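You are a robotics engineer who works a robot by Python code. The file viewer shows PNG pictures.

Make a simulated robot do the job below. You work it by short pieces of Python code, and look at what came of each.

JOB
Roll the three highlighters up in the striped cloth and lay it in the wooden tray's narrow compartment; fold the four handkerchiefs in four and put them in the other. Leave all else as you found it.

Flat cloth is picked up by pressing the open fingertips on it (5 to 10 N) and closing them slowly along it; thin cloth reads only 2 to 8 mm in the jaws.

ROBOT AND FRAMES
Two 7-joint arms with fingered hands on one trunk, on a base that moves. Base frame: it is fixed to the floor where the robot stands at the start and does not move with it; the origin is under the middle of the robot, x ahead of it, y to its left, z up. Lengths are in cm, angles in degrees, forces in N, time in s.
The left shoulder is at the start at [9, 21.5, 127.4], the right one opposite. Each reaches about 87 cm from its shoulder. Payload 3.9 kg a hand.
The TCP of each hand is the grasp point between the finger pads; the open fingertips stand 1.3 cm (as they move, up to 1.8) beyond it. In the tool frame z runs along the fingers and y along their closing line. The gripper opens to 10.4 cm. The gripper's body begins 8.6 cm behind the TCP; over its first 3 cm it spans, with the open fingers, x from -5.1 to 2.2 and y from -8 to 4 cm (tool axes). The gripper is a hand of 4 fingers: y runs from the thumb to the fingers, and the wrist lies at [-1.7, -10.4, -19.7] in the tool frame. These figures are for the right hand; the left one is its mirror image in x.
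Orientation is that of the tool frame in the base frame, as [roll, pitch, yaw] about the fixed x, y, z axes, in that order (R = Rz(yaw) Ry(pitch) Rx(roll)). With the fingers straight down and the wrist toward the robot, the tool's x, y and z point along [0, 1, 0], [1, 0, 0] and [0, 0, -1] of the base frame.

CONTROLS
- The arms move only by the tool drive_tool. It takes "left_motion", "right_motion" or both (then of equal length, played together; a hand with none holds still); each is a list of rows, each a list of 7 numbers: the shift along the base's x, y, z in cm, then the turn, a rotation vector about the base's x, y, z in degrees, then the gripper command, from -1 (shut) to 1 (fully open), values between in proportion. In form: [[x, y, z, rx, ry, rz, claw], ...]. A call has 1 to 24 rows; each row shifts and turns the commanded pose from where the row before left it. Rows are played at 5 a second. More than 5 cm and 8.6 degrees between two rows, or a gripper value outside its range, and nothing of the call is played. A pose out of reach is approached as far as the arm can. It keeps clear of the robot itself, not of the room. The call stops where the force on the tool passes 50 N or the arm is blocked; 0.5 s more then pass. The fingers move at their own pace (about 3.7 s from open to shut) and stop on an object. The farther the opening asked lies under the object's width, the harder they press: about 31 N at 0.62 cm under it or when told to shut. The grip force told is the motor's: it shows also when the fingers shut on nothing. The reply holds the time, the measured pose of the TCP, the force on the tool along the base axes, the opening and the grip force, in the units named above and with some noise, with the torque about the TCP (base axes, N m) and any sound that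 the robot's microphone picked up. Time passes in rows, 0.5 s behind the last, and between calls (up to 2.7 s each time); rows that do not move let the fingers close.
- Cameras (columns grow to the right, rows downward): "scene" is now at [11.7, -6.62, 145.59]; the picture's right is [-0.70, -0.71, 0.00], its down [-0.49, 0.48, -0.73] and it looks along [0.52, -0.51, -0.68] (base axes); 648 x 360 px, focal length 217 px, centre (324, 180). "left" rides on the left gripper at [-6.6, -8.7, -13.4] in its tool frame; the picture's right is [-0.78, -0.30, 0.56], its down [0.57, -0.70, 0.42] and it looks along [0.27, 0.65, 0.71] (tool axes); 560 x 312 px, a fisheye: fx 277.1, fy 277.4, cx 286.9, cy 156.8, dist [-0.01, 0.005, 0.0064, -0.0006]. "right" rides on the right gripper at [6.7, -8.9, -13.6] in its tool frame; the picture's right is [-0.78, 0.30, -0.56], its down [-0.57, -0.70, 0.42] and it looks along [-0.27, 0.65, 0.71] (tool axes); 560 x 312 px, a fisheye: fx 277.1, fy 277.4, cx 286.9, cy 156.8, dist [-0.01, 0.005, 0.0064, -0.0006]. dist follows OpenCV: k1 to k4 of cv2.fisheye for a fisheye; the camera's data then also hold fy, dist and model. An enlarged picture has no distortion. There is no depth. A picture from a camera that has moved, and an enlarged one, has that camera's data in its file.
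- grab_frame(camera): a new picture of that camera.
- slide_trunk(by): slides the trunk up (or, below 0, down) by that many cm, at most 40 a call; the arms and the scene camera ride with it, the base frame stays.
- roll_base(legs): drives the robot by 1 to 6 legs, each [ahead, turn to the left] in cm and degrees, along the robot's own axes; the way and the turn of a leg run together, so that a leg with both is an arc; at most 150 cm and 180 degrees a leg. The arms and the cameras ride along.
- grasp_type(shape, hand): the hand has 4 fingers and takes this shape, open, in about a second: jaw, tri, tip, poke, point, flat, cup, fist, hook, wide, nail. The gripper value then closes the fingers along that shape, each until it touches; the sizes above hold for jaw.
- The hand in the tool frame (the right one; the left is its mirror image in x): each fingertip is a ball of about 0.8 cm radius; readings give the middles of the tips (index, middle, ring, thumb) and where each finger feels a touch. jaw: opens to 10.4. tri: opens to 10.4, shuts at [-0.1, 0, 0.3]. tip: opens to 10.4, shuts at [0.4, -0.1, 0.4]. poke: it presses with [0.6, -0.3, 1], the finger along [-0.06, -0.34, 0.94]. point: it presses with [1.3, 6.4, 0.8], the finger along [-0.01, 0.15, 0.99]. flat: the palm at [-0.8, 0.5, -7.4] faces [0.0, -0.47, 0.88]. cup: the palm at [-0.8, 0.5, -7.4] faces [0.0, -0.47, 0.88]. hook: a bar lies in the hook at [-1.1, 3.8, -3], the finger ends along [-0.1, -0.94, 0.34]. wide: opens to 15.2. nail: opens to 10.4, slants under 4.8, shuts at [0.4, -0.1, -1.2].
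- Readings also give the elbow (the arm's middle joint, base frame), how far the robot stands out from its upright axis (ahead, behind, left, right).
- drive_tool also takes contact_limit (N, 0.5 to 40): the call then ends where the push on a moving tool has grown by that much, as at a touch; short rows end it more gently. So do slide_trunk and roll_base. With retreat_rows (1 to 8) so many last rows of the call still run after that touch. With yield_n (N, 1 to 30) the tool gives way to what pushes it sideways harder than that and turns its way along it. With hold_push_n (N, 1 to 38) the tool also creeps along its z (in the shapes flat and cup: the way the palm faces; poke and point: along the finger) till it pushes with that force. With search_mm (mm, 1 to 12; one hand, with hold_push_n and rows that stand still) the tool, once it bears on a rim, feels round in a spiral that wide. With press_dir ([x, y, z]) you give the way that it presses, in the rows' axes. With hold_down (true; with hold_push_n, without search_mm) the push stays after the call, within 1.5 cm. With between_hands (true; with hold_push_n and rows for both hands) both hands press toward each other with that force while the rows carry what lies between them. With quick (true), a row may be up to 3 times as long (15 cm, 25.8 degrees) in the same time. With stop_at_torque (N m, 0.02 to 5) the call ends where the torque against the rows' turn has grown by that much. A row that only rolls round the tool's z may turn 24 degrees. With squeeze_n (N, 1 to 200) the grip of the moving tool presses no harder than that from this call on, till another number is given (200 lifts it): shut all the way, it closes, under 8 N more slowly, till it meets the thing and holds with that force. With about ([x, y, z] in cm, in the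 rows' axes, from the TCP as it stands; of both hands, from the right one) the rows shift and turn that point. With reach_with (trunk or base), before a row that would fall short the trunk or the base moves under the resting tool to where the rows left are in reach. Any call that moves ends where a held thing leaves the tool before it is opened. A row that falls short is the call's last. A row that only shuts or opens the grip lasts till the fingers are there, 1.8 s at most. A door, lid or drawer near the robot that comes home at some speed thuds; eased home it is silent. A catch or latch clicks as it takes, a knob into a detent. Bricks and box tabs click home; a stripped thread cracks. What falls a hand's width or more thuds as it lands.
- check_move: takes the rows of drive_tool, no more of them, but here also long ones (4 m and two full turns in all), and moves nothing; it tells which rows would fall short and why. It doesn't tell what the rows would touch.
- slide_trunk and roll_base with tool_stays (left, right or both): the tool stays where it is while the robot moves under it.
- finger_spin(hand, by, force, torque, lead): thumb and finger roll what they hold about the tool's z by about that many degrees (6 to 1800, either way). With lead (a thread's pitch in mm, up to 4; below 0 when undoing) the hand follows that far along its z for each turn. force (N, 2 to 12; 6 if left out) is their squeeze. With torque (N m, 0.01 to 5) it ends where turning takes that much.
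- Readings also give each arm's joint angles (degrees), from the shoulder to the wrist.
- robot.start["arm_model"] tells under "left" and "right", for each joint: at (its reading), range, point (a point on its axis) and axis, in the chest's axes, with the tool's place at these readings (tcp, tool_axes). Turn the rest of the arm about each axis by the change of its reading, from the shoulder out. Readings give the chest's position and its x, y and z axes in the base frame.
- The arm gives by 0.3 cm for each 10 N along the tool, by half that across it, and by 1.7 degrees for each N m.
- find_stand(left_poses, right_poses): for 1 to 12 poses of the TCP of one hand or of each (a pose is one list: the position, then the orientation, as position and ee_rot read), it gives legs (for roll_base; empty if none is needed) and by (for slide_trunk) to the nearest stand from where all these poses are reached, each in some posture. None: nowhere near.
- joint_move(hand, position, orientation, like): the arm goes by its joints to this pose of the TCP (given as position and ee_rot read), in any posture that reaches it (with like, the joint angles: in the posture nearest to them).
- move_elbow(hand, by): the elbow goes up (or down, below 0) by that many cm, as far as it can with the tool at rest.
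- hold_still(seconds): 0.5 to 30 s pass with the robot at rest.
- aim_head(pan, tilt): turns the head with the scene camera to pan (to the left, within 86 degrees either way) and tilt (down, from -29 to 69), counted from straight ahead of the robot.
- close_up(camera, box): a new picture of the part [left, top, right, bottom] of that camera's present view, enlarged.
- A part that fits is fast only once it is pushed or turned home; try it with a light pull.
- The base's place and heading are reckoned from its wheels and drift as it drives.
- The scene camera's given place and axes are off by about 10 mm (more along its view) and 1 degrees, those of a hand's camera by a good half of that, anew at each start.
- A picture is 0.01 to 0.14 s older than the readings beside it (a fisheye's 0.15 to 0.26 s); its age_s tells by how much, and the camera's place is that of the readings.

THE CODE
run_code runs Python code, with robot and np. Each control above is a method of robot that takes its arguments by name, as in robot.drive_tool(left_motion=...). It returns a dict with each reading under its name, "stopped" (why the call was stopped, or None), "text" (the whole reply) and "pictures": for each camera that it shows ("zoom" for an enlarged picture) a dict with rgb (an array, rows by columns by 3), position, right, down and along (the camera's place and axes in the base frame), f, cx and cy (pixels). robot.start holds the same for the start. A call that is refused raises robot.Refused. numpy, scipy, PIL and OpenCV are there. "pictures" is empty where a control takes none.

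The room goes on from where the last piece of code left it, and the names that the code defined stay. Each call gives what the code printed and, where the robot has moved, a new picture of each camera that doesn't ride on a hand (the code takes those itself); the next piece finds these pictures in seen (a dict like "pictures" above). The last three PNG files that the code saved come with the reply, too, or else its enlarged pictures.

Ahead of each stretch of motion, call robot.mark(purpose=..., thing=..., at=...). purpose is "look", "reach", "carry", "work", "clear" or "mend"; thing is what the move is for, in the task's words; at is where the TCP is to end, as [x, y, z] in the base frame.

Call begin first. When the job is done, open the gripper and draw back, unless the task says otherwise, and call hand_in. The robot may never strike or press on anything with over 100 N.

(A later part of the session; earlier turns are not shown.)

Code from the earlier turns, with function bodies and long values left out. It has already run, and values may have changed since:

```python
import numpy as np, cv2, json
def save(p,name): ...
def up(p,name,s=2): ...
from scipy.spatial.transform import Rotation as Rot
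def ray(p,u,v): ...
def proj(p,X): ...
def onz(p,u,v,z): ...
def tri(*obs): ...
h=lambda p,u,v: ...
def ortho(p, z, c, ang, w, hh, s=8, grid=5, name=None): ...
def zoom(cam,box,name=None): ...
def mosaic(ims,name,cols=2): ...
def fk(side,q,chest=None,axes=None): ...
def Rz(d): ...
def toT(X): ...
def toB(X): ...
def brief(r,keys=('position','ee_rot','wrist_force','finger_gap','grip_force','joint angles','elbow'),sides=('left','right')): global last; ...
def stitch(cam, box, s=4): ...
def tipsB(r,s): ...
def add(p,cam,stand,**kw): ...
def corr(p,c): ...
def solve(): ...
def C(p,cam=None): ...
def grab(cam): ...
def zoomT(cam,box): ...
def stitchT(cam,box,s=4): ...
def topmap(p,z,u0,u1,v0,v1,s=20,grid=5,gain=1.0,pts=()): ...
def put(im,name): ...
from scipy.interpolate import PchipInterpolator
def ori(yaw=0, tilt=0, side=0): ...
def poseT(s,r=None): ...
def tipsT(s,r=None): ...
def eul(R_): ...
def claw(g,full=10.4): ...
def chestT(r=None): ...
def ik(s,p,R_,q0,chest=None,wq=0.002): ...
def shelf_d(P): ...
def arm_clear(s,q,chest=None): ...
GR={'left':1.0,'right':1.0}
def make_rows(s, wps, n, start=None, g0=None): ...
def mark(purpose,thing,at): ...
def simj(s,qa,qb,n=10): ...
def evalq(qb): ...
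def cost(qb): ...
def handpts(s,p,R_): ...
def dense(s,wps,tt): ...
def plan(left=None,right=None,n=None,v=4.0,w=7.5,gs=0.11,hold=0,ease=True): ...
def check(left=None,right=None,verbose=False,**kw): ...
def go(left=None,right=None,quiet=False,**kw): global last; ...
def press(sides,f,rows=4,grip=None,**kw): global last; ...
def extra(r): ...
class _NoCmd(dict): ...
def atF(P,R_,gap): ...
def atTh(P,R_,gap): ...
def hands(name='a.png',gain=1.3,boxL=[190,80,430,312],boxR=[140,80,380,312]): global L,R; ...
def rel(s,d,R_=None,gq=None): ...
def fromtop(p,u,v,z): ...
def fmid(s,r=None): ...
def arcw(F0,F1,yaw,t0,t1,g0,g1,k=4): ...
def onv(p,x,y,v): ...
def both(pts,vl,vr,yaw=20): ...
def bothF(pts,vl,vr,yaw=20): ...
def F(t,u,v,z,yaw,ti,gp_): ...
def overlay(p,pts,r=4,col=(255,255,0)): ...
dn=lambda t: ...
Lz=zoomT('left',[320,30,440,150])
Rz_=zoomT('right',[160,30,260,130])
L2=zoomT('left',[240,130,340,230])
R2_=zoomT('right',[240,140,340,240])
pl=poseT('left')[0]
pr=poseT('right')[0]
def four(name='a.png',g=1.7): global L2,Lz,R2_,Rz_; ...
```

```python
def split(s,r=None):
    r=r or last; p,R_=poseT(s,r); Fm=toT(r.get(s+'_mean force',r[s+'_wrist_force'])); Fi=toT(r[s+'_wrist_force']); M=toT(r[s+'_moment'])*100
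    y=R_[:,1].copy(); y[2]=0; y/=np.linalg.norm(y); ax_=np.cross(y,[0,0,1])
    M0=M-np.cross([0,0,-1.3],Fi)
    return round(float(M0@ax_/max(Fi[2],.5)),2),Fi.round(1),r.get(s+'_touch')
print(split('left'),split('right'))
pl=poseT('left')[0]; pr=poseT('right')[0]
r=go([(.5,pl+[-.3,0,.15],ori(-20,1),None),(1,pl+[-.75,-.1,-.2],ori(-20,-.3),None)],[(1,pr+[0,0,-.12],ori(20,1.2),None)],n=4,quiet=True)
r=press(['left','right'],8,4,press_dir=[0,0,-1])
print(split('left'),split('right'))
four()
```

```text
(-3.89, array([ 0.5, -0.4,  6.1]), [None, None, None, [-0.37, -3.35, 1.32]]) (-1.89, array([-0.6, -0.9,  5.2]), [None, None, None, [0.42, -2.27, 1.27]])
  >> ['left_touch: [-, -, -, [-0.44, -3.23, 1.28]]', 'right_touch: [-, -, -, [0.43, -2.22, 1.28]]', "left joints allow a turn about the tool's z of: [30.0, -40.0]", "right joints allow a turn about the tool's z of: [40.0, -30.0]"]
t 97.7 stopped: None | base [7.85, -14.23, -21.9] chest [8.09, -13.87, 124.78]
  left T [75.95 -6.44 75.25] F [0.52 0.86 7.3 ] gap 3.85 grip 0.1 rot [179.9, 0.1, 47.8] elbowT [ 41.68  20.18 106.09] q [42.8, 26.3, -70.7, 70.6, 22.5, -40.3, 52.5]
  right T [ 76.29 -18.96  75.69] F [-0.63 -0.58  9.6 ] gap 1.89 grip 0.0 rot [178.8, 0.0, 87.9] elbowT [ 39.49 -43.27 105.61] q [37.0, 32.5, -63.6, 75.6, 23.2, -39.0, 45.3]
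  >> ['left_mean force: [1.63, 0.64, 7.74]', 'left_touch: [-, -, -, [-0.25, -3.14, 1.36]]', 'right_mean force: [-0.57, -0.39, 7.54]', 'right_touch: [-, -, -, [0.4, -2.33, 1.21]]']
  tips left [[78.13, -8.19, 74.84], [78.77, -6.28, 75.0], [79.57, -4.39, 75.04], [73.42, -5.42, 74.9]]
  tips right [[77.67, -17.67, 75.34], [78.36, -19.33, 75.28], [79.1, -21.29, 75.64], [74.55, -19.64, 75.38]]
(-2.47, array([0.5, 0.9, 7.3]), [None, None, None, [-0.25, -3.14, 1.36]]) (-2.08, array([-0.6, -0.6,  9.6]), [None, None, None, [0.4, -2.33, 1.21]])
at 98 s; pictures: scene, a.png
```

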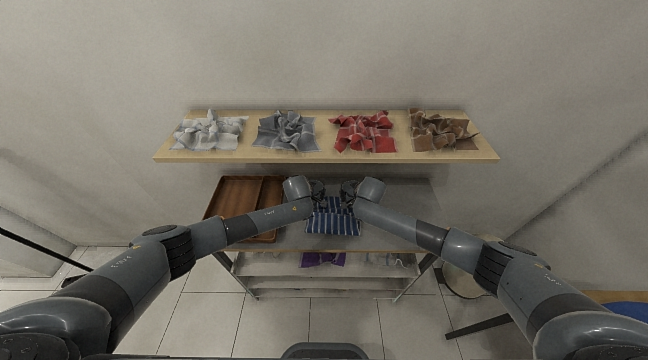

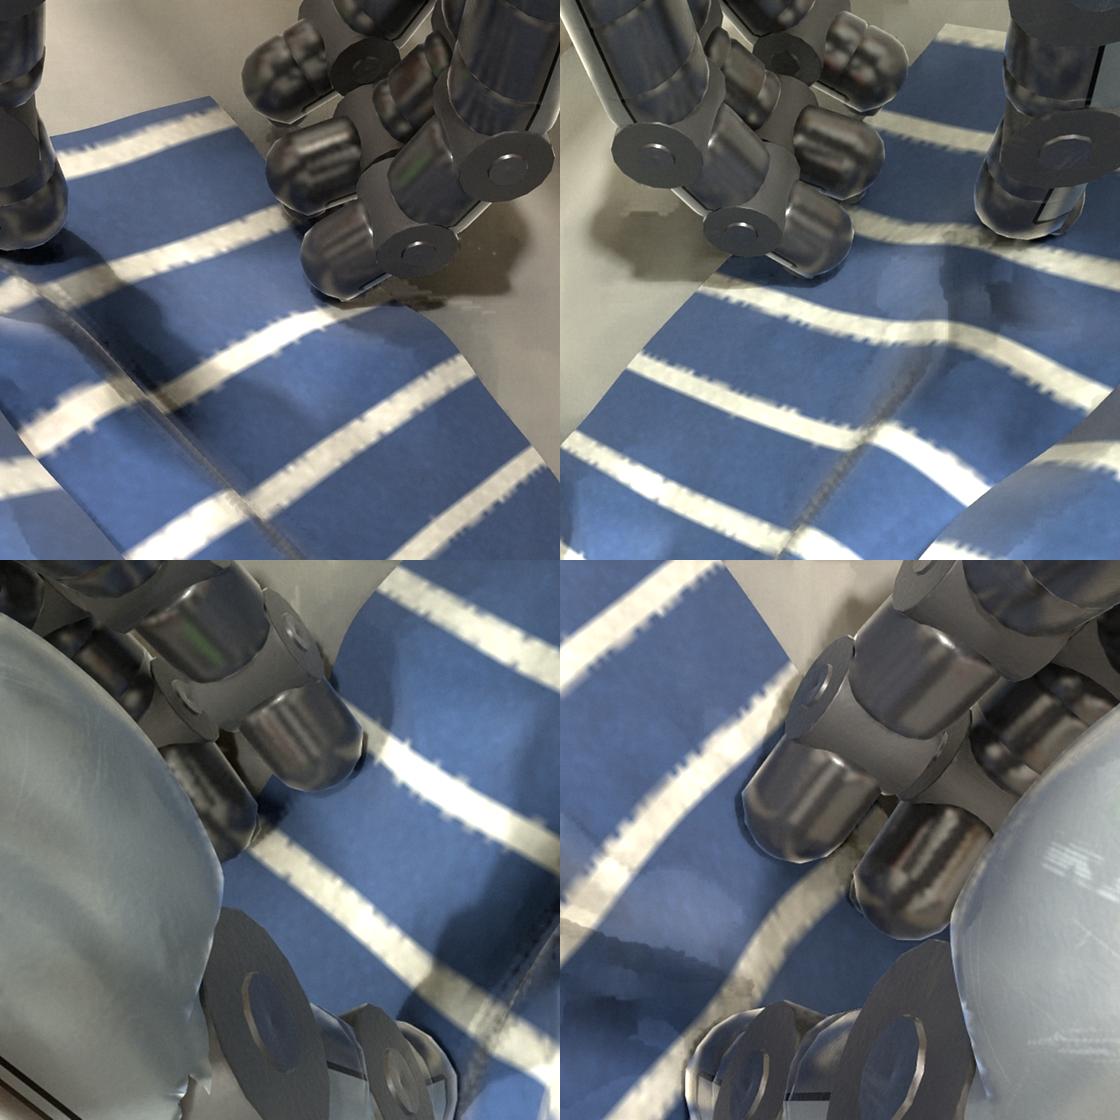

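```python
mark('work','striped cloth: pinch the far edge',poseT('right')[0])
pl=poseT('left')[0]; pr=poseT('right')[0]
r=go([(.15,pl,ori(-20,-.8),claw(3.3)),(.5,pl,ori(-20,.3),claw(1.9)),(1,pl,ori(-20,3.5),-1)],[(.4,pr,ori(20,.3),claw(1.9)),(1,pr,ori(20,3.5),-1)],n=14,hold=2,ease=False,hold_push_n=7,press_dir=[0,0,-1],squeeze_n=15)
print(split('left'),split('right'),last['left_fingertips'],last['right_fingertips'])
four()
```

```text
left rows 16 / 16 err [ 0.19 -0.16 -0.01] rot err [ 0.62  1.69 -0.29]
right rows 16 / 16 err [ 0.12  0.1  -0.24] rot err [-0.4   1.67  0.11]
t 100.7 stopped: stopped in row 12 (left hand): the held thing left the tool; the commanded pose is now the measured one | base [7.85, -14.23, -21.9] chest [8.26, -13.92, 124.74]
  left T [76.14 -6.6  75.24] F [ 1.13 -0.4   4.1 ] gap 0.48 grip 12.4 rot [178.3, 0.0, 47.7] elbowT [ 41.29  20.34 105.79] q [41.7, 26.4, -70.1, 71.0, 19.4, -39.3, 53.9]
  right T [ 76.41 -18.86  75.45] F [-0.8  -0.43  2.3 ] gap 0.48 grip 14.6 rot [178.2, -0.2, 88.1] elbowT [ 39.28 -43.23 105.4 ] q [36.5, 32.3, -63.3, 75.3, 22.3, -38.1, 45.5]
  >> ['left_touch: [-, -, -, [-0.42, -1.06, 1.2]]', "left joints allow a turn about the tool's z of: [30.0, -40.0]", "right joints allow a turn about the tool's z of: [40.0, -30.0]", 'stopped in row 12 (left hand): the held thing left the tool; the commanded pose is now the measured one']
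(0.29, array([ 1.1, -0.4,  4.1]), [None, None, None, [-0.42, -1.06, 1.2]]) (0.91, array([-0.8, -0.4,  2.3]), None) [[-0.79, 0.93, 0.37], [1.11, 0.99, 0.43], [2.99, 1.15, 0.01], [0.0, -0.68, 0.24]] [[0.75, 0.56, 0.21], [-1.14, 0.4, 0.23], [-3.02, 0.4, 0.08], [-0.11, -0.25, -0.11]]
at 101 s; pictures: scene, a.png
```

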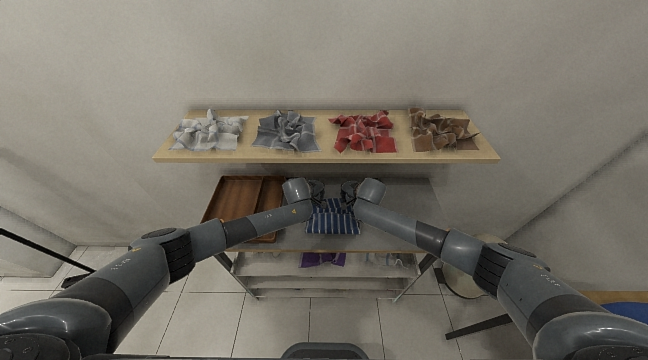

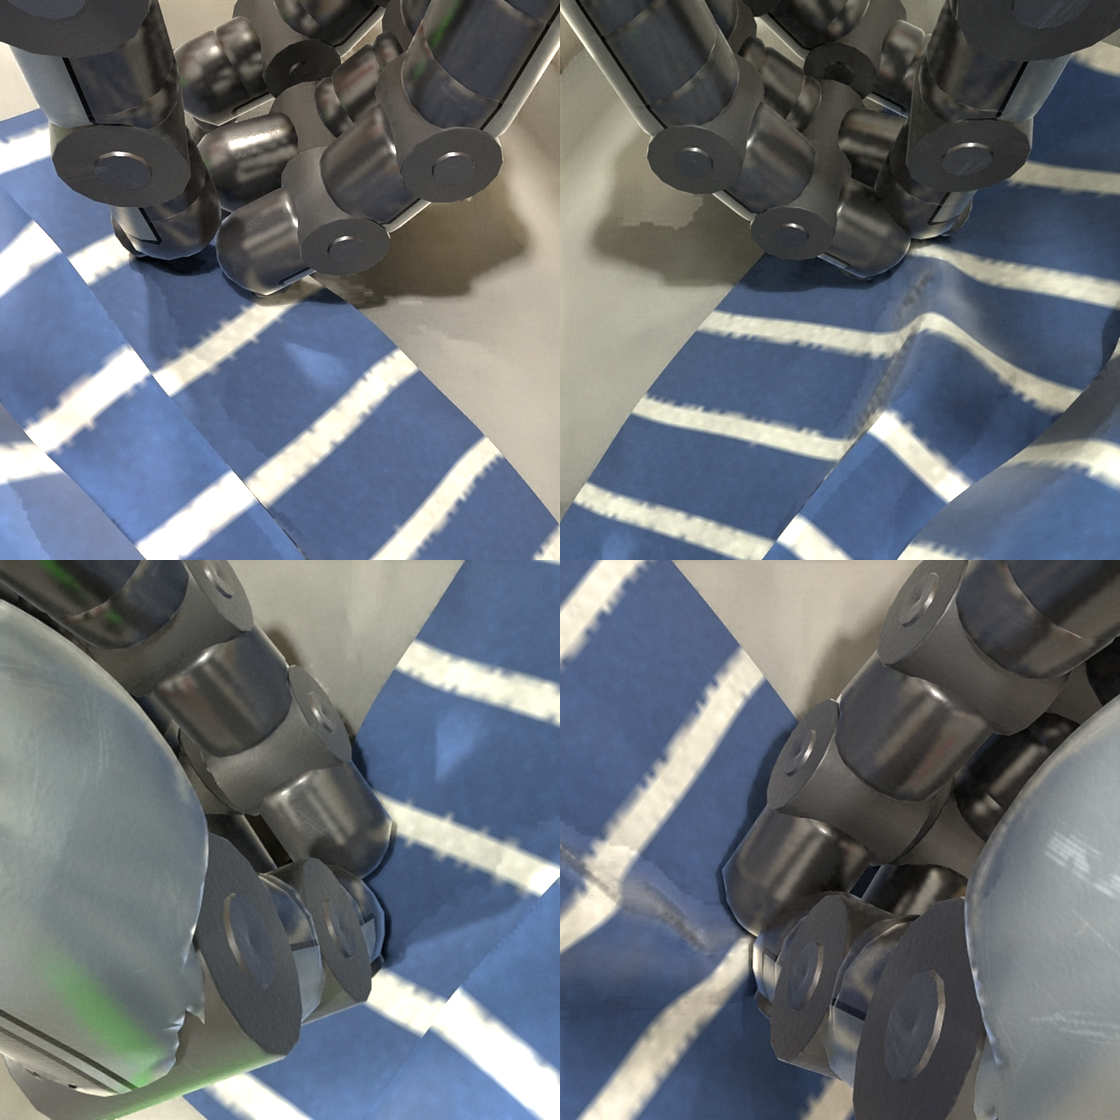

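```python
GR['left']=claw(.5);GR['right']=claw(.5)
mark('mend','striped cloth: turn the bundle so its free end overhangs the table',[66.3,-12.7,77.8])
pl=poseT('left')[0]; pr=poseT('right')[0]
wl=[(.5,pl+[0,0,2.5],ori(-20,2),claw(.8)),(1.3,[72,-2,79.3],ori(-22,10),claw(2)),(2.4,[63,6,82],ori(-25,25),claw(2.6)),(3,[60,7,82],ori(-25,28),claw(2.6))]
wr=[(.5,pr+[0,0,2.5],ori(20,2),claw(1.5)),(1.3,[73,-17.5,79],ori(14,2),claw(4.5)),(2.4,[67,-13.2,79],ori(0,0),claw(8.5)),(3,[66.3,-12.7,77.8],ori(-3,0),claw(9.6))]
check(wl,wr,v=2,gs=.1)
r=go(wl,wr,v=2,gs=.1,hold=1)
hands('c.png',boxL=[250,20,490,260],boxR=[80,20,370,310],gain=1.5)
put(np.hstack([topmap(grab('right'),74.4,58,84,-25,0,s=24,grid=1,gain=1.5),topmap(grab('left'),74.4,58,84,-25,0,s=24,grid=1,gain=1.5)]),'b.png')
```

```text
rows 19
every row is in reach
left shelf clearance arm 3.3 hand 2.5; lowest body z 80.1; ikerr 0.00 q [-16.  45. -34. 109. -33. -11.  65.] elbow [ 14.56  31.78 103.59] wrist [43.99 16.32 94.45]
right shelf clearance arm 2.8 hand 2.0; lowest body z 80.3; ikerr 0.00 q [ 25.  25. -62.  93.  -2. -69.  75.] elbow [ 34.43 -41.03 100.91] wrist [ 55.79 -13.83  97.46]
hand-hand clearance 2.1
left rows 20 / 20 err [-0.02  0.1  -0.26] rot err [0.34 0.5  0.01]
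right rows 20 / 20 err [ 0.   -0.06 -0.17] rot err [-0.21 -0.19  0.21]
t 104.9 stopped: None | base [7.86, -14.23, -21.9] chest [8.34, -13.94, 124.77]
  left T [59.98  7.1  81.74] F [-0.02  0.32  0.  ] gap 2.55 grip 0.0 rot [152.6, -0.1, 43.0] elbowT [ 14.86  32.12 103.8 ] q [-15.1, 46.1, -34.6, 109.0, -34.8, -11.1, 66.9]
  right T [ 66.3  -12.76  77.63] F [-0.24  0.33  0.3 ] gap 9.29 grip 0.0 rot [179.8, 0.2, 65.2] elbowT [ 34.22 -40.96 100.81] q [24.8, 25.2, -62.1, 92.9, -2.6, -69.2, 74.7]
  >> ["left joints allow a turn about the tool's z of: [310.0, -80.0]", "right joints allow a turn about the tool's z of: [80.0, -70.0]"]
at 105 s; pictures: scene, c.png, b.png
```

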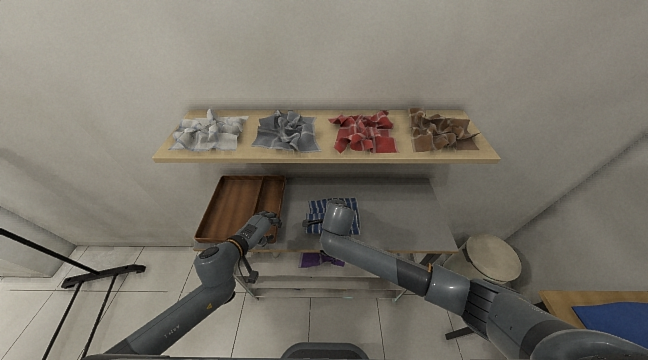

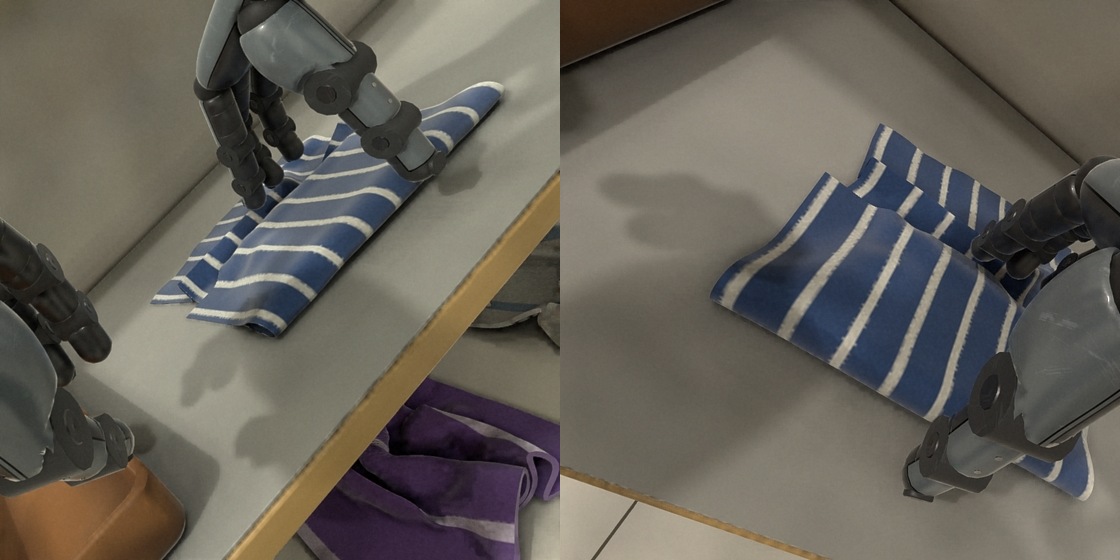

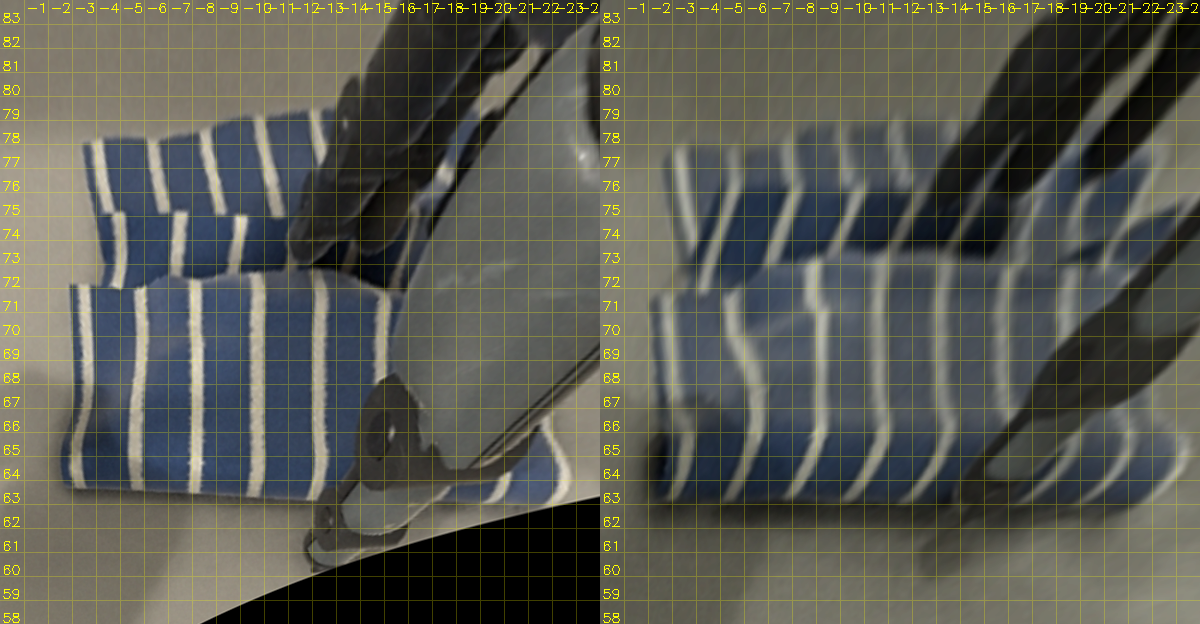

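```python
r=go(right=[(1,[66.55,-12.75,75.75],ori(-3,1),claw(9.3))],v=.6,quiet=True)
r=press(['right'],2,3,press_dir=[0,0,-1])
r=go(right=[(1,poseT('right')[0]+[0,0,-.03],None,claw(5.5))],gs=.07,hold=4,ease=False,squeeze_n=5)
print(tipsT('right'))
hands('c.png',boxL=[290,20,470,200],boxR=[130,60,370,300],gain=1.5)
```

```text
>> ["right joints allow a turn about the tool's z of: [70.0, -70.0]"]
t 107.1 stopped: None | base [7.86, -14.23, -21.9] chest [8.32, -13.93, 124.77]
  right T [ 66.61 -12.76  75.56] F [-0.3  0.2  0.2] gap 9.1 grip 0.1 rot [179.3, 0.1, 64.8] elbowT [ 34.08 -40.26 100.4 ] q [24.4, 23.8, -62.8, 88.4, -4.6, -66.0, 76.4]
  >> ['left_mean force: [0.07, 0.19, -0.08]', 'right_mean force: [-0.12, 0.07, 0.1]']
  tips right [[72.08, -11.86, 75.21], [72.04, -14.15, 75.16], [71.74, -16.44, 75.62], [61.13, -12.41, 75.25]]
right rows 15 / 15 err [0.02 0.01 0.03] rot err [0. 0. 0.]
t 111.7 stopped: None | base [7.86, -14.23, -21.9] chest [8.33, -13.93, 124.77]
  right T [ 66.63 -12.75  75.56] F [0.06 0.13 0.  ] gap 6.99 grip 4.9 rot [179.3, 0.1, 64.8] elbowT [ 34.08 -40.26 100.4 ] q [24.4, 23.7, -62.9, 88.4, -4.6, -66.0, 76.4]
  >> ['left_mean force: [0.06, 0.19, -0.08]', 'right_mean force: [0.08, 0.07, 0.08]', "right joints allow a turn about the tool's z of: [70.0, -70.0]"]
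[[ 71.   -11.98  75.19]
 [ 70.8  -14.03  75.21]
 [ 70.55 -16.32  75.64]
 [ 62.51 -12.55  75.2 ]]
at 112 s; pictures: scene, c.png
```

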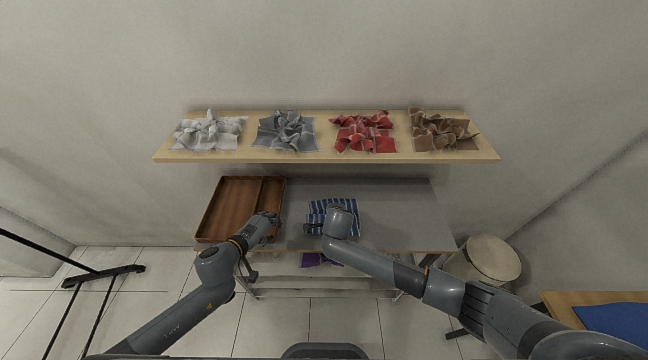

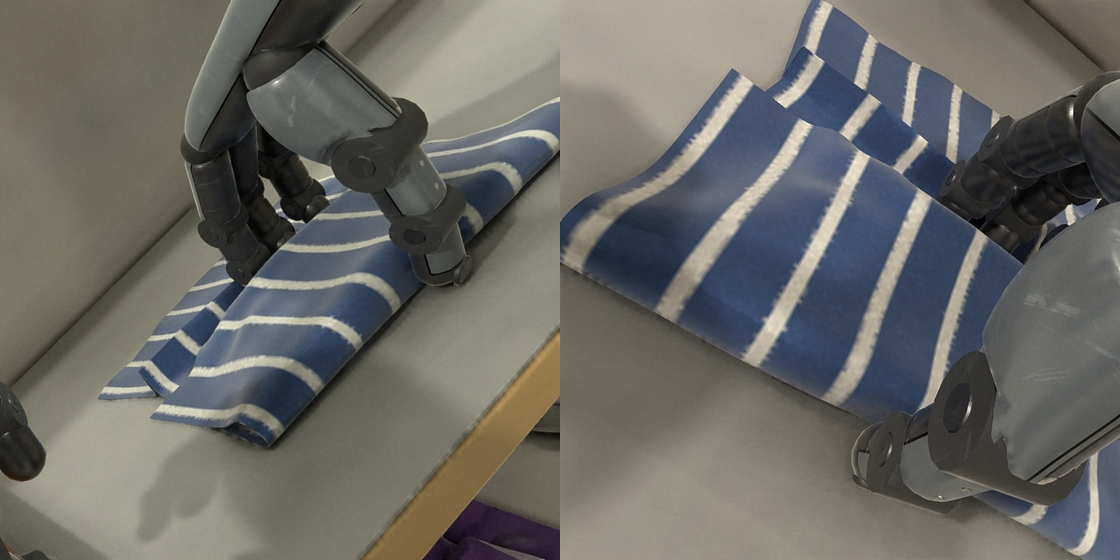

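```python
wr=[(8,[66.4,-12.8,76.35],ori(-2,1),None)]
for th in range(30,181,30):
    a=np.radians(th); ti=-12*max(0,(th-90)/90)
    wr.append((th+8,[66.6-6.5*np.sin(a)+.8*th/180,-12.75-6.5*(1-np.cos(a)),76.4-3.6*np.sin(np.radians(ti))],ori(-3+th*182/180,ti),None))
check(right=wr,verbose=True,w=7)
```

```text
rows 70
right hand would fall short: row 23, 24 (row 23: the arm would meet the robot's body; short by 0.1 cm and 7.0 degrees; another posture of the arm reaches the last pose; with reach_with the robot looks for a place from which the rows are in reach)
    [ 66.63 -12.75  75.56] [ 24.  24. -63.  88.  -5. -66.  76.] e 0.0 cl 10.6 [ 34. -40. 100.]
    [ 66.16 -12.85  76.37] [ 24.  26. -63.  92.  -4. -65.  74.] e 0.0 cl 10.5 [ 34. -41. 101.]
    [ 65.41 -13.02  76.39] [ 24.  29. -64.  94.  -1. -61.  69.] e 0.0 cl 10.7 [ 34. -43. 101.]
    [ 64.72 -13.19  76.39] [ 25.  33. -65.  97.   3. -57.  64.] e 0.0 cl 10.8 [ 34. -44. 102.]
    [ 64.07 -13.39  76.4 ] [ 26.  36. -67.  99.   6. -53.  58.] e 0.0 cl 10.8 [ 34. -46. 103.]
    [ 63.45 -13.64  76.4 ] [ 27.  39. -69. 100.  11. -48.  53.] e 0.0 cl 10.7 [ 35. -47. 104.]
    [ 62.84 -14.03  76.4 ] [ 29.  43. -71. 102.  15. -43.  47.] e 0.0 cl 10.5 [ 35. -48. 106.]
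    [ 62.24 -14.56  76.4 ] [ 32.  46. -73. 103.  21. -39.  40.] e 0.0 cl 10.2 [ 36. -49. 107.]
    [ 61.71 -15.17  76.4 ] [ 35.  49. -77. 104.  27. -34.  33.] e 0.0 cl 9.8 [ 37. -50. 109.]
    [ 61.32 -15.82  76.4 ] [ 40.  52. -82. 104.  35. -29.  25.] e 0.0 cl 9.3 [ 38. -51. 111.]
    [ 61.06 -16.48  76.4 ] [ 46.  54. -87. 104.  45. -24.  15.] e 0.0 cl 8.6 [ 40. -51. 113.]
    [ 60.82 -17.22  76.4 ] [ 54.  55. -94. 104.  58. -20.   2.] e 0.0 cl 7.8 [ 41. -51. 116.]
    [ 60.63 -17.99  76.4 ] [ 58.  55. -96. 103.  77. -20. -18.] e 0.0 cl 7.1 [ 42. -50. 117.]
    [ 60.52 -18.78  76.4 ] [ 56.  55. -91. 101.  92. -26. -39.] e 0.0 cl 6.4 [ 42. -51. 117.]
    [ 60.51 -19.54  76.4 ] [ 54.  54. -87.  98. 101. -33. -53.] e 0.0 cl 5.7 [ 42. -50. 116.]
    [ 60.64 -20.32  76.44] [ 54.  53. -84.  95. 105. -39. -64.] e 0.0 cl 4.9 [ 42. -50. 116.]
    [ 60.88 -21.09  76.51] [ 55.  52. -83.  92. 108. -45. -71.] e 0.0 cl 4.0 [ 43. -49. 116.]
    [ 61.18 -21.83  76.58] [ 56.  50. -82.  89. 109. -51. -78.] e 0.0 cl 3.1 [ 43. -49. 116.]
    [ 61.51 -22.5   76.65] [ 56.  49. -82.  87. 109. -55. -84.] e 0.0 cl 2.3 [ 44. -48. 116.]
    [ 61.85 -23.06  76.7 ] [ 57.  47. -82.  84. 109. -60. -91.] e 0.0 cl 1.6 [ 44. -47. 116.]
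    [ 62.25 -23.54  76.74] [ 58.  45. -83.  82. 109. -64. -96.] e 0.0 cl 1.0 [ 45. -46. 116.]
    [ 62.72 -24.    76.79] [  59.   44.  -83.   80.  108.  -67. -102.] e 0.0 cl 0.5 [ 45. -46. 116.]
    [ 63.38 -24.52  76.85] [  61.   42.  -84.   77.  107.  -71. -108.] e 0.0 cl 0.1 [ 46. -45. 116.]
    [ 64.3  -25.    76.92] [  61.   42.  -83.   75.  108.  -71. -108.] e 0.0 cl -0.4 [ 46. -45. 116.]
    [ 64.48 -25.08  76.94] [  60.   43.  -83.   77.  109.  -68. -103.] e 0.0 cl -0.2 [ 45. -45. 116.]
    [ 64.62 -25.13  76.95] [ 59.  45. -82.  78. 109. -64. -98.] e 0.0 cl 0.1 [ 45. -46. 116.]
    [ 64.74 -25.18  76.96] [ 58.  47. -82.  80. 110. -60. -93.] e 0.0 cl 0.3 [ 45. -47. 116.]
    [ 64.84 -25.21  76.97] [ 57.  49. -82.  82. 109. -56. -87.] e 0.0 cl 0.6 [ 44. -48. 116.]
    [ 64.93 -25.25  76.98] [ 57.  51. -82.  84. 109. -52. -81.] e 0.0 cl 1.1 [ 43. -49. 116.]
    [ 65.02 -25.28  76.98] [ 56.  53. -82.  87. 108. -47. -74.] e 0.0 cl 1.6 [ 43. -50. 117.]
    [ 65.1  -25.31  76.99] [ 56.  54. -83.  89. 106. -42. -66.] e 0.0 cl 2.3 [ 42. -50. 117.]
    [ 65.18 -25.33  76.99] [ 56.  56. -85.  92. 103. -37. -58.] e 0.0 cl 2.8 [ 42. -51. 117.]
    [ 65.26 -25.36  77.  ] [ 56.  58. -87.  94.  98. -32. -48.] e 0.0 cl 3.3 [ 42. -51. 118.]
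    [ 65.33 -25.38  77.01] [ 56.  59. -89.  97.  91. -27. -35.] e 0.0 cl 3.9 [ 41. -52. 118.]
    [ 65.4  -25.4   77.01] [ 53.  60. -88.  99.  79. -24. -20.] e 0.0 cl 4.5 [ 40. -53. 118.]
    [ 65.47 -25.42  77.02] [ 48.  60. -85. 101.  66. -24.  -5.] e 0.0 cl 5.1 [ 39. -53. 116.]
    [ 65.54 -25.44  77.02] [ 43.  60. -79. 101.  54. -26.   8.] e 0.0 cl 5.7 [ 37. -54. 115.]
    [ 65.6  -25.46  77.03] [ 37.  59. -74. 102.  44. -29.  19.] e 0.0 cl 6.4 [ 36. -54. 113.]
    [ 65.67 -25.48  77.03] [ 32.  58. -70. 103.  36. -32.  28.] e 0.0 cl 7.0 [ 35. -54. 111.]
    [ 65.73 -25.5   77.03] [ 28.  56. -66. 103.  29. -36.  37.] e 0.0 cl 7.6 [ 33. -53. 110.]
    [ 65.79 -25.51  77.04] [ 25.  54. -63. 103.  23. -40.  45.] e 0.0 cl 8.2 [ 32. -53. 108.]
    [ 65.85 -25.53  77.04] [ 22.  51. -60. 103.  18. -44.  52.] e 0.0 cl 8.7 [ 32. -52. 107.]
    [ 65.91 -25.54  77.05] [ 20.  49. -58. 103.  13. -48.  58.] e 0.0 cl 9.1 [ 31. -52. 106.]
    [ 65.97 -25.56  77.05] [ 18.  47. -56. 103.   9. -52.  64.] e 0.0 cl 9.4 [ 30. -51. 105.]
    [ 66.03 -25.57  77.06] [ 17.  44. -55. 102.   6. -57.  70.] e 0.0 cl 9.6 [ 30. -50. 104.]
    [ 66.09 -25.58  77.06] [ 16.  42. -54. 101.   3. -61.  75.] e 0.0 cl 9.7 [ 30. -49. 103.]
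    [ 66.14 -25.6   77.06] [ 15.  39. -53. 101.   1. -66.  80.] e 0.0 cl 9.6 [ 30. -48. 102.]
    [ 66.2  -25.61  77.07] [ 15.  36. -52.  99.  -1. -70.  85.] e 0.0 cl 9.5 [ 30. -47. 102.]
    [ 66.26 -25.62  77.07] [ 15.  33. -51.  98.  -3. -74.  90.] e 0.0 cl 9.3 [ 30. -46. 101.]
    [ 66.31 -25.63  77.08] [ 15.  31. -50.  97.  -4. -79.  95.] e 0.0 cl 8.9 [ 30. -44. 100.]
    [ 66.37 -25.64  77.08] [ 15.  28. -49.  95.  -5. -83. 100.] e 0.0 cl 8.5 [ 30. -43. 100.]
    [ 66.42 -25.65  77.08] [ 16.  25. -47.  93.  -6. -86. 104.] e 0.0 cl 7.9 [ 30. -42.  99.]
    [ 66.48 -25.66  77.09] [ 16.  22. -46.  91.  -7. -90. 109.] e 0.0 cl 7.3 [ 31. -40.  99.]
    [ 66.53 -25.67  77.09] [ 17.  19. -45.  89.  -7. -93. 113.] e 0.0 cl 6.7 [ 31. -39.  99.]
    [ 66.58 -25.68  77.09] [ 17.  17. -43.  86.  -7. -96. 118.] e 0.0 cl 6.0 [ 31. -38.  98.]
    [ 66.64 -25.68  77.1 ] [ 18.  14. -41.  84.  -7. -99. 122.] e 0.0 cl 5.3 [ 32. -37.  98.]
    [ 66.69 -25.69  77.1 ] [  19.   12.  -39.   81.   -7. -102.  127.] e 0.0 cl 4.6 [ 32. -35.  98.]
    [ 66.74 -25.7   77.11] [  20.    9.  -37.   78.   -7. -104.  132.] e 0.0 cl 3.9 [ 33. -34.  99.]
    [ 66.8  -25.7   77.11] [  22.    7.  -35.   76.   -7. -106.  136.] e 0.0 cl 3.4 [ 33. -33.  99.]
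    [ 66.85 -25.71  77.11] [  23.    5.  -32.   73.   -6. -108.  141.] e 0.0 cl 2.9 [ 34. -32.  99.]
    [ 66.9  -25.72  77.12] [  24.    3.  -29.   70.   -5. -110.  146.] e 0.0 cl 2.6 [ 34. -31.  99.]
    [ 66.95 -25.72  77.12] [  26.    1.  -26.   68.   -5. -111.  151.] e 0.0 cl 2.4 [ 35. -30. 100.]
    [ 67.01 -25.73  77.12] [  27.   -1.  -23.   65.   -4. -112.  156.] e 0.0 cl 2.3 [ 36. -29. 100.]
    [ 67.06 -25.73  77.13] [  29.   -2.  -20.   63.   -3. -113.  162.] e 0.0 cl 2.2 [ 36. -29. 101.]
    [ 67.11 -25.73  77.13] [  30.   -3.  -17.   61.   -2. -113.  167.] e 0.0 cl 2.1 [ 37. -28. 101.]
    [ 67.16 -25.74  77.13] [  32.   -6.  -12.   58.   -3. -113.  171.] e 0.0 cl 2.1 [ 37. -27. 102.]
    [ 67.22 -25.74  77.14] [  34.  -12.    2.   54.  -15. -111.  171.] e 0.0 cl 2.0 [ 38. -24. 103.]
    [ 67.27 -25.74  77.14] [  39.  -19.   21.   50.  -30. -108.  171.] e 0.0 cl 1.5 [ 39. -21. 104.]
    [ 67.32 -25.75  77.14] [  46.  -22.   38.   48.  -39. -105.  171.] e 1.0 cl 1.0 [ 40. -20. 106.]
    [ 67.37 -25.75  77.15] [  84.  -22.  135.   45. -109.  -79.  171.] e 0.4 cl -1.9 [ 45. -17. 117.]
    [ 67.4  -25.75  77.15] [  85.  -22.  135.   47. -106.  -79.  171.] e 1.1 cl -1.9 [ 45. -17. 118.]
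right shelf clearance arm -1.9 hand 1.0; lowest body z 80.5; ikerr 1.07 q [  85.  -22.  135.   47. -106.  -79.  171.] elbow [ 45.43 -16.85 117.58] wrist [ 72.93 -25.03  98.86]
at 112 s; pictures: scene
```

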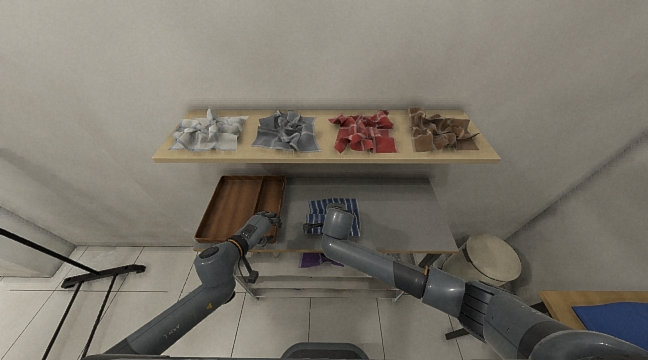

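```python
def dense(s,wps,tt):
    p0,Ra=poseT(s)
    ts=[0]+[w[0] for w in wps]; P=[p0]+[np.array(w[1],float) for w in wps]; Rs=[Ra]+[w[2] for w in wps]; G=[GR[s]]+[w[3] for w in wps]
    for i in range(1,len(ts)):
        if Rs[i] is None: Rs[i]=Rs[i-1]
        if G[i] is None: G[i]=G[i-1]
    if ts[-1]<tt[-1]-1e-9: ts.append(tt[-1]);P.append(P[-1]);Rs.append(Rs[-1]);G.append(G[-1])
    pp=PchipInterpolator(ts,np.array(P))(tt); gg=np.interp(tt,ts,G)
    rv=[]
    for R_ in Rs:
        v_=Rot.from_matrix(R_@Ra.T).as_rotvec(); n_=np.linalg.norm(v_)
        if rv and n_>1:
            alt=v_*(1-2*np.pi/n_)
            if np.linalg.norm(alt-rv[-1])<np.linalg.norm(v_-rv[-1]): v_=alt
        rv.append(v_)
    rr=Rot.from_rotvec(PchipInterpolator(ts,np.array(rv))(tt)).as_matrix()@Ra
    return pp,rr,gg
check(right=wr,w=7)
mark('carry','striped cloth: turn the bundle round',[67.4,-25.75,77])
r=go(right=wr[:4],w=7)
hands('c.png',boxL=[290,0,490,200],boxR=[60,30,370,310],gain=1.5)
```

```text
rows 28
every row is in reach
right shelf clearance arm -2.2 hand 1.0; lowest body z 80.5; ikerr 0.00 q [  65.   34.  -88.   68.  100.  -80. -136.] elbow [ 47.75 -40.53 116.2 ] wrist [ 73.56 -24.18  98.55]
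right rows 15 / 15 err [-0.04  0.   -0.03] rot err [0.11 0.2  0.01]
t 115.1 stopped: None | base [7.85, -14.23, -21.9] chest [8.31, -13.98, 124.85]
  right T [ 60.46 -19.25  76.37] F [ 0.32  0.02 -0.7 ] gap 6.88 grip 4.8 rot [179.9, -0.2, 156.0] elbowT [ 43.73 -49.52 118.9 ] q [62.3, 53.9, -96.7, 98.9, 105.7, -25.1, -51.1]
  >> ["right joints allow a turn about the tool's z of: [0.0, -160.0]"]
at 115 s; pictures: scene, c.png
```

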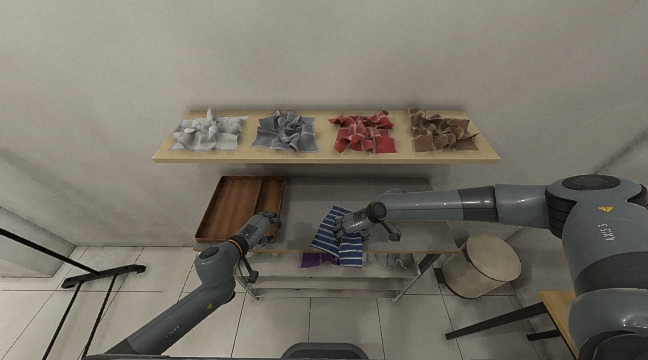

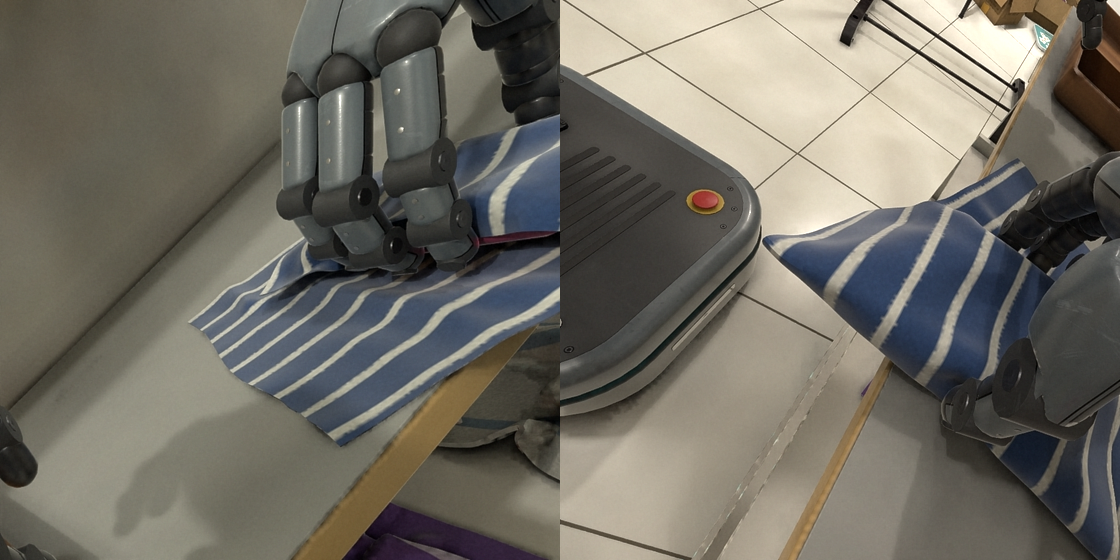

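```python
r=robot.move_elbow(hand='right',by=-17); brief(r,sides=['right'])
w2=[(t-98,p,R_,g_) for t,p,R_,g_ in wr[4:]]
check(right=w2,w=7)
r=go(right=w2[:2],w=7)
check(right=[(1,*w2[2][1:])],w=7)
```

```text
t 116.9 stopped: None | base [7.86, -14.23, -21.9] chest [8.31, -13.9, 124.75]
  right T [ 60.45 -19.24  76.39] F [-0.15 -0.17 -0.2 ] gap 6.88 grip 5.1 rot [179.8, -0.3, 156.1] elbowT [ 31.17 -46.2  101.78] q [17.3, 34.1, -37.6, 97.2, 67.2, -65.9, -54.7]
rows 15
every row is in reach
right shelf clearance arm 0.1 hand 1.0; lowest body z 81.4; ikerr 0.00 q [  48.   28.  -58.   67.   74.  -96. -137.] elbow [ 43.88 -40.18 108.91] wrist [ 73.56 -24.18  98.55]
right rows 10 / 10 err [-0.01 -0.    0.02] rot err [-0.05 -0.09  0.04]
t 119.5 stopped: None | base [7.85, -14.23, -21.9] chest [8.31, -13.93, 124.75]
  right T [ 64.01 -24.88  76.92] F [-0.13  0.06 -0.8 ] gap 6.88 grip 4.8 rot [-171.9, 0.0, -143.3] elbowT [ 40.98 -42.98 106.99] q [39.8, 31.9, -50.0, 75.3, 78.5, -92.0, -109.7]
  >> ["right joints allow a turn about the tool's z of: [160.0, -110.0]"]
rows 6
every row is in reach
right shelf clearance arm 0.0 hand 1.0; lowest body z 82.7; ikerr 0.00 q [  48.   28.  -59.   67.   74.  -96. -137.] elbow [ 43.94 -40.24 108.99] wrist [ 73.56 -24.17  98.55]
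at 120 s; pictures: scene
```

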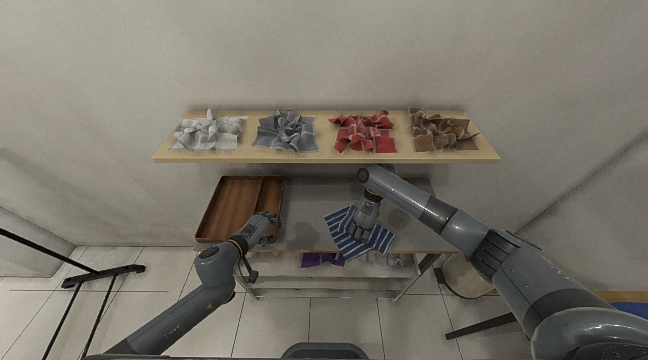

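```python
r=robot.move_elbow(hand='right',by=-5); brief(r,sides=['right'])
w3=[(1,[67.4,-25.75,76.9],ori(179,-9),None)]
check(right=w3,w=7)
r=go(right=w3,w=7,contact_limit=6)
S=stitchT('scene',[320,170,420,280],5); put(topmap(S,74.4,50,80,-42,-10,s=22,grid=2,gain=1.5),'b.png')
hands('c.png',boxL=[290,0,490,200],boxR=[60,30,370,310],gain=1.5)
```

```text
t 120.6 stopped: None | base [7.86, -14.23, -21.9] chest [8.32, -13.89, 124.79]
  right T [ 64.05 -24.92  76.91] F [-0.35  0.07 -0.6 ] gap 6.88 grip 5.0 rot [-171.9, 0.1, -143.5] elbowT [ 37.89 -37.44 102.12] q [30.3, 16.8, -27.3, 72.4, 54.3, -105.7, -116.4]
rows 6
every row is in reach
right shelf clearance arm 1.2 hand 1.6; lowest body z 82.7; ikerr 0.00 q [  42.   16.  -39.   59.   55. -107. -145.] elbow [ 42.26 -35.65 105.53] wrist [ 74.67 -24.2   97.95]
right rows 6 / 6 err [ 0.02 -0.    0.1 ] rot err [-0.1  -0.1   0.31]
t 122.6 stopped: None | base [7.86, -14.23, -21.9] chest [8.31, -13.93, 124.79]
  right T [ 67.42 -25.75  77.  ] F [-0.26  0.11 -0.5 ] gap 6.88 grip 5.1 rot [-170.9, -0.1, -112.7] elbowT [ 42.31 -35.87 105.61] q [41.8, 16.8, -39.4, 59.1, 54.9, -107.2, -144.6]
  >> ["right joints allow a turn about the tool's z of: [150.0, -60.0]"]
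at 123 s; pictures: scene, b.png, c.png
```

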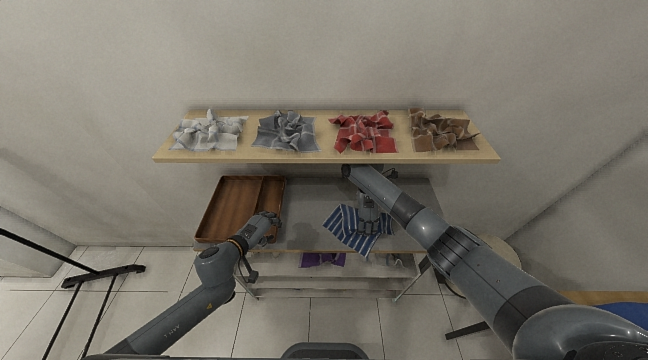

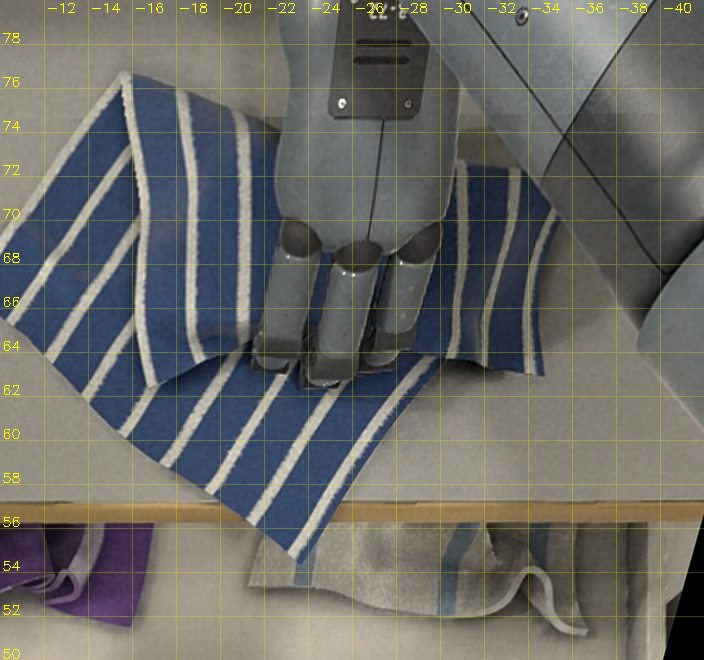

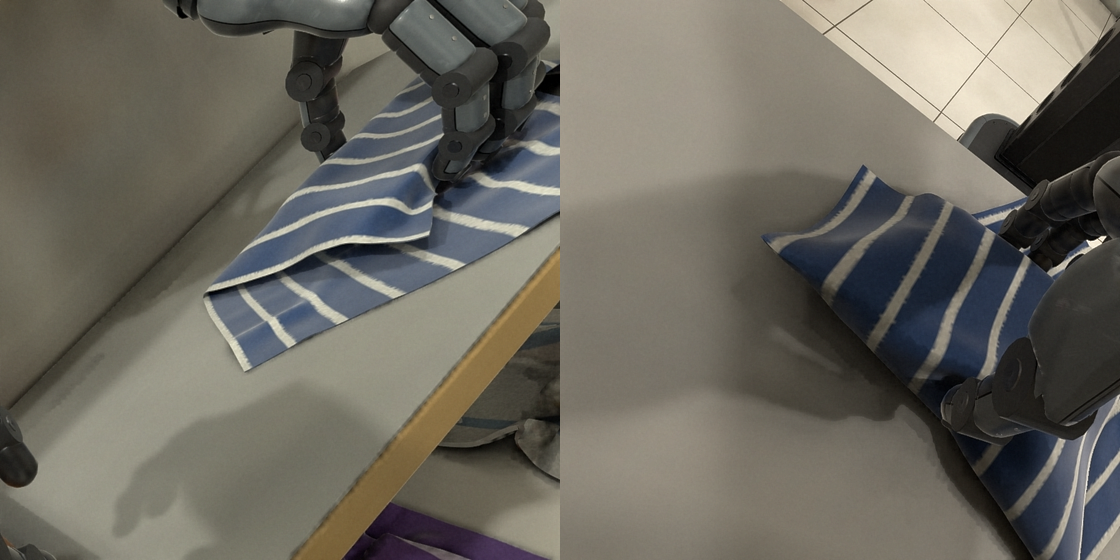

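```python
w3=[(1,[69.0,-19.5,77.1],ori(178,-11),None)]
check(right=w3,v=1.2)
r=go(right=w3,v=1.2,contact_limit=6)
S=stitchT('scene',[295,170,420,280],5); put(topmap(S,74.4,50,80,-36,-2,s=22,grid=2,gain=1.5),'b.png')
hands('c.png',boxL=[260,0,490,230],boxR=[60,30,370,310],gain=1.5)
```

```text
rows 7
every row is in reach
right shelf clearance arm 0.2 hand 1.2; lowest body z 82.9; ikerr 0.00 q [  48.    9.  -41.   49.   55. -103. -142.] elbow [ 44.03 -31.01 107.15] wrist [ 75.56 -18.05  98.39]
right rows 7 / 7 err [-0.06  0.02  0.01] rot err [-0.1   0.1  -0.29]
t 125.7 stopped: None | base [7.85, -14.23, -21.9] chest [8.3, -13.92, 124.77]
  right T [ 68.94 -19.48  77.11] F [-0.69 -0.17  0.6 ] gap 6.96 grip 5.2 rot [-169.1, -0.1, -114.3] elbowT [ 44.66 -32.02 107.79] q [49.7, 11.4, -47.3, 50.3, 61.4, -100.7, -139.5]
  >> ['right_touch: [[1.13, 3.64, 0.61], -, -, -]', "right joints allow a turn about the tool's z of: [150.0, -70.0]"]
at 126 s; pictures: scene, b.png, c.png
```

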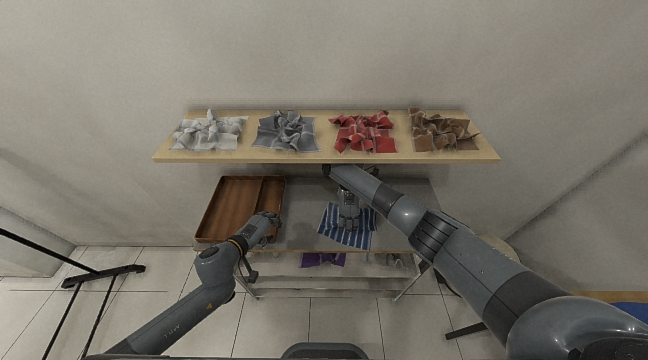

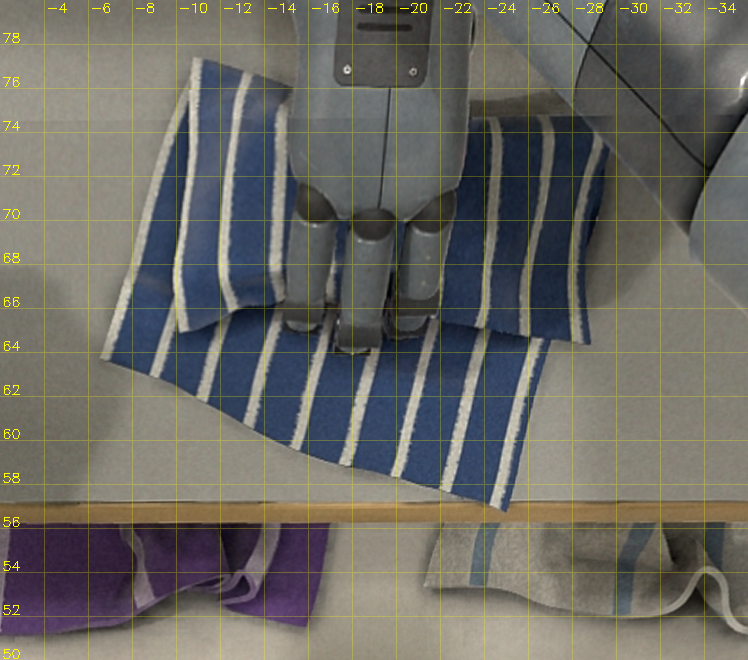

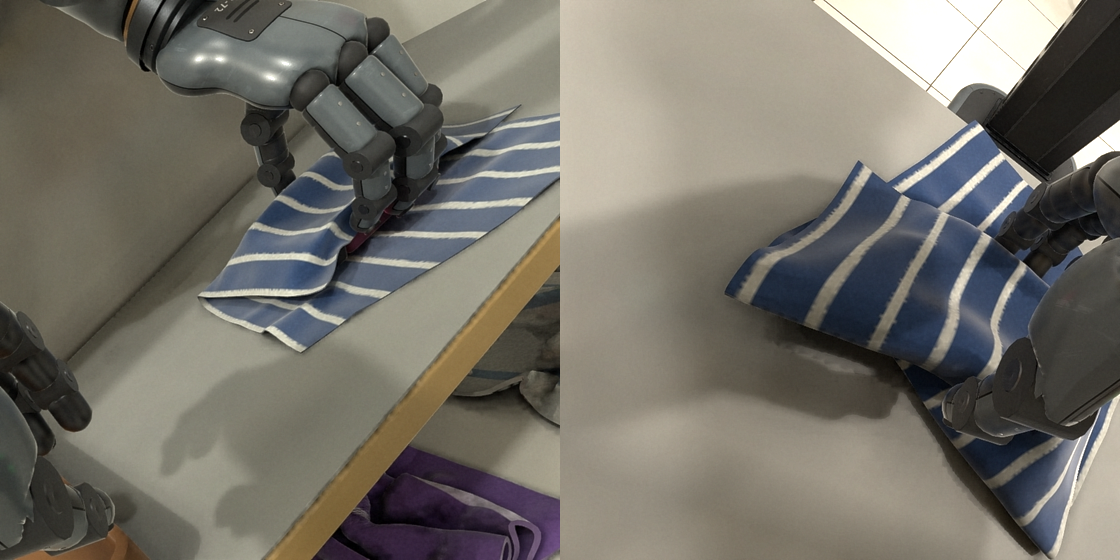

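```python
w3=[(1,[69.0,-16.8,76.7],ori(175,-8),None),(1.6,[68.9,-16.3,76.05],ori(175,-5),None)]
check(right=w3,v=1.0)
r=go(right=w3,v=.9,contact_limit=4)
S=stitchT('scene',[295,170,420,280],5); put(topmap(S,74.4,50,80,-36,-2,s=22,grid=2,gain=1.5),'b.png')
hands('c.png',boxL=[260,0,490,230],boxR=[60,30,370,310],gain=1.5)
```

```text
rows 5
right hand would fall short: row 5 (row 5: the arm is stretched; short by 0.5 cm and 2.0 degrees; the last pose is in reach with the trunk moved by -5.0 cm; with reach_with the robot looks for a place from which the rows are in reach)
right shelf clearance arm -1.5 hand 1.2; lowest body z 81.5; ikerr 0.71 q [  65.    1.  -70.   21.   90.  -93. -146.] elbow [ 46.7  -24.43 112.85] wrist [ 76.94 -15.61  96.92]
right rows 5 / 5 err [-0.88 -0.09 -0.06] rot err [ 0.15 -0.61  0.4 ]
t 127.7 stopped: stopped in row 5 (right hand): the arm was blocked (forearm on something outside); the commanded pose is now the measured one | base [7.85, -14.23, -21.9] chest [8.22, -13.9, 124.79]
  right T [ 68.02 -16.39  75.99] F [ 0.21 -0.24  1.2 ] gap 6.77 grip 5.4 rot [-174.4, 0.2, -116.6] elbowT [ 46.57 -25.3  112.19] q [63.2, 2.1, -66.3, 24.4, 85.6, -93.5, -144.8]
  >> ['right_touch: [[1.02, 3.51, 0.39], -, -, -]', 'right hand out of reach, approached as far as the arm can: row 5 (row 5: the arm is stretched; short by 0.5 cm and 2.0 degrees)', "right joints allow a turn about the tool's z of: [200.0, 0.0]", 'the right forearm leant on something, up to 37 N', 'hardest press of base, trunk or arm so far: 32 N', 'stops so far: 1', 'stopped in row 5 (right hand): the arm was blocked (forearm on something outside); the commanded pose is now the measured one']
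at 128 s; hardest press of base, trunk or arm so far: 32 N; pictures: scene, b.png, c.png
```

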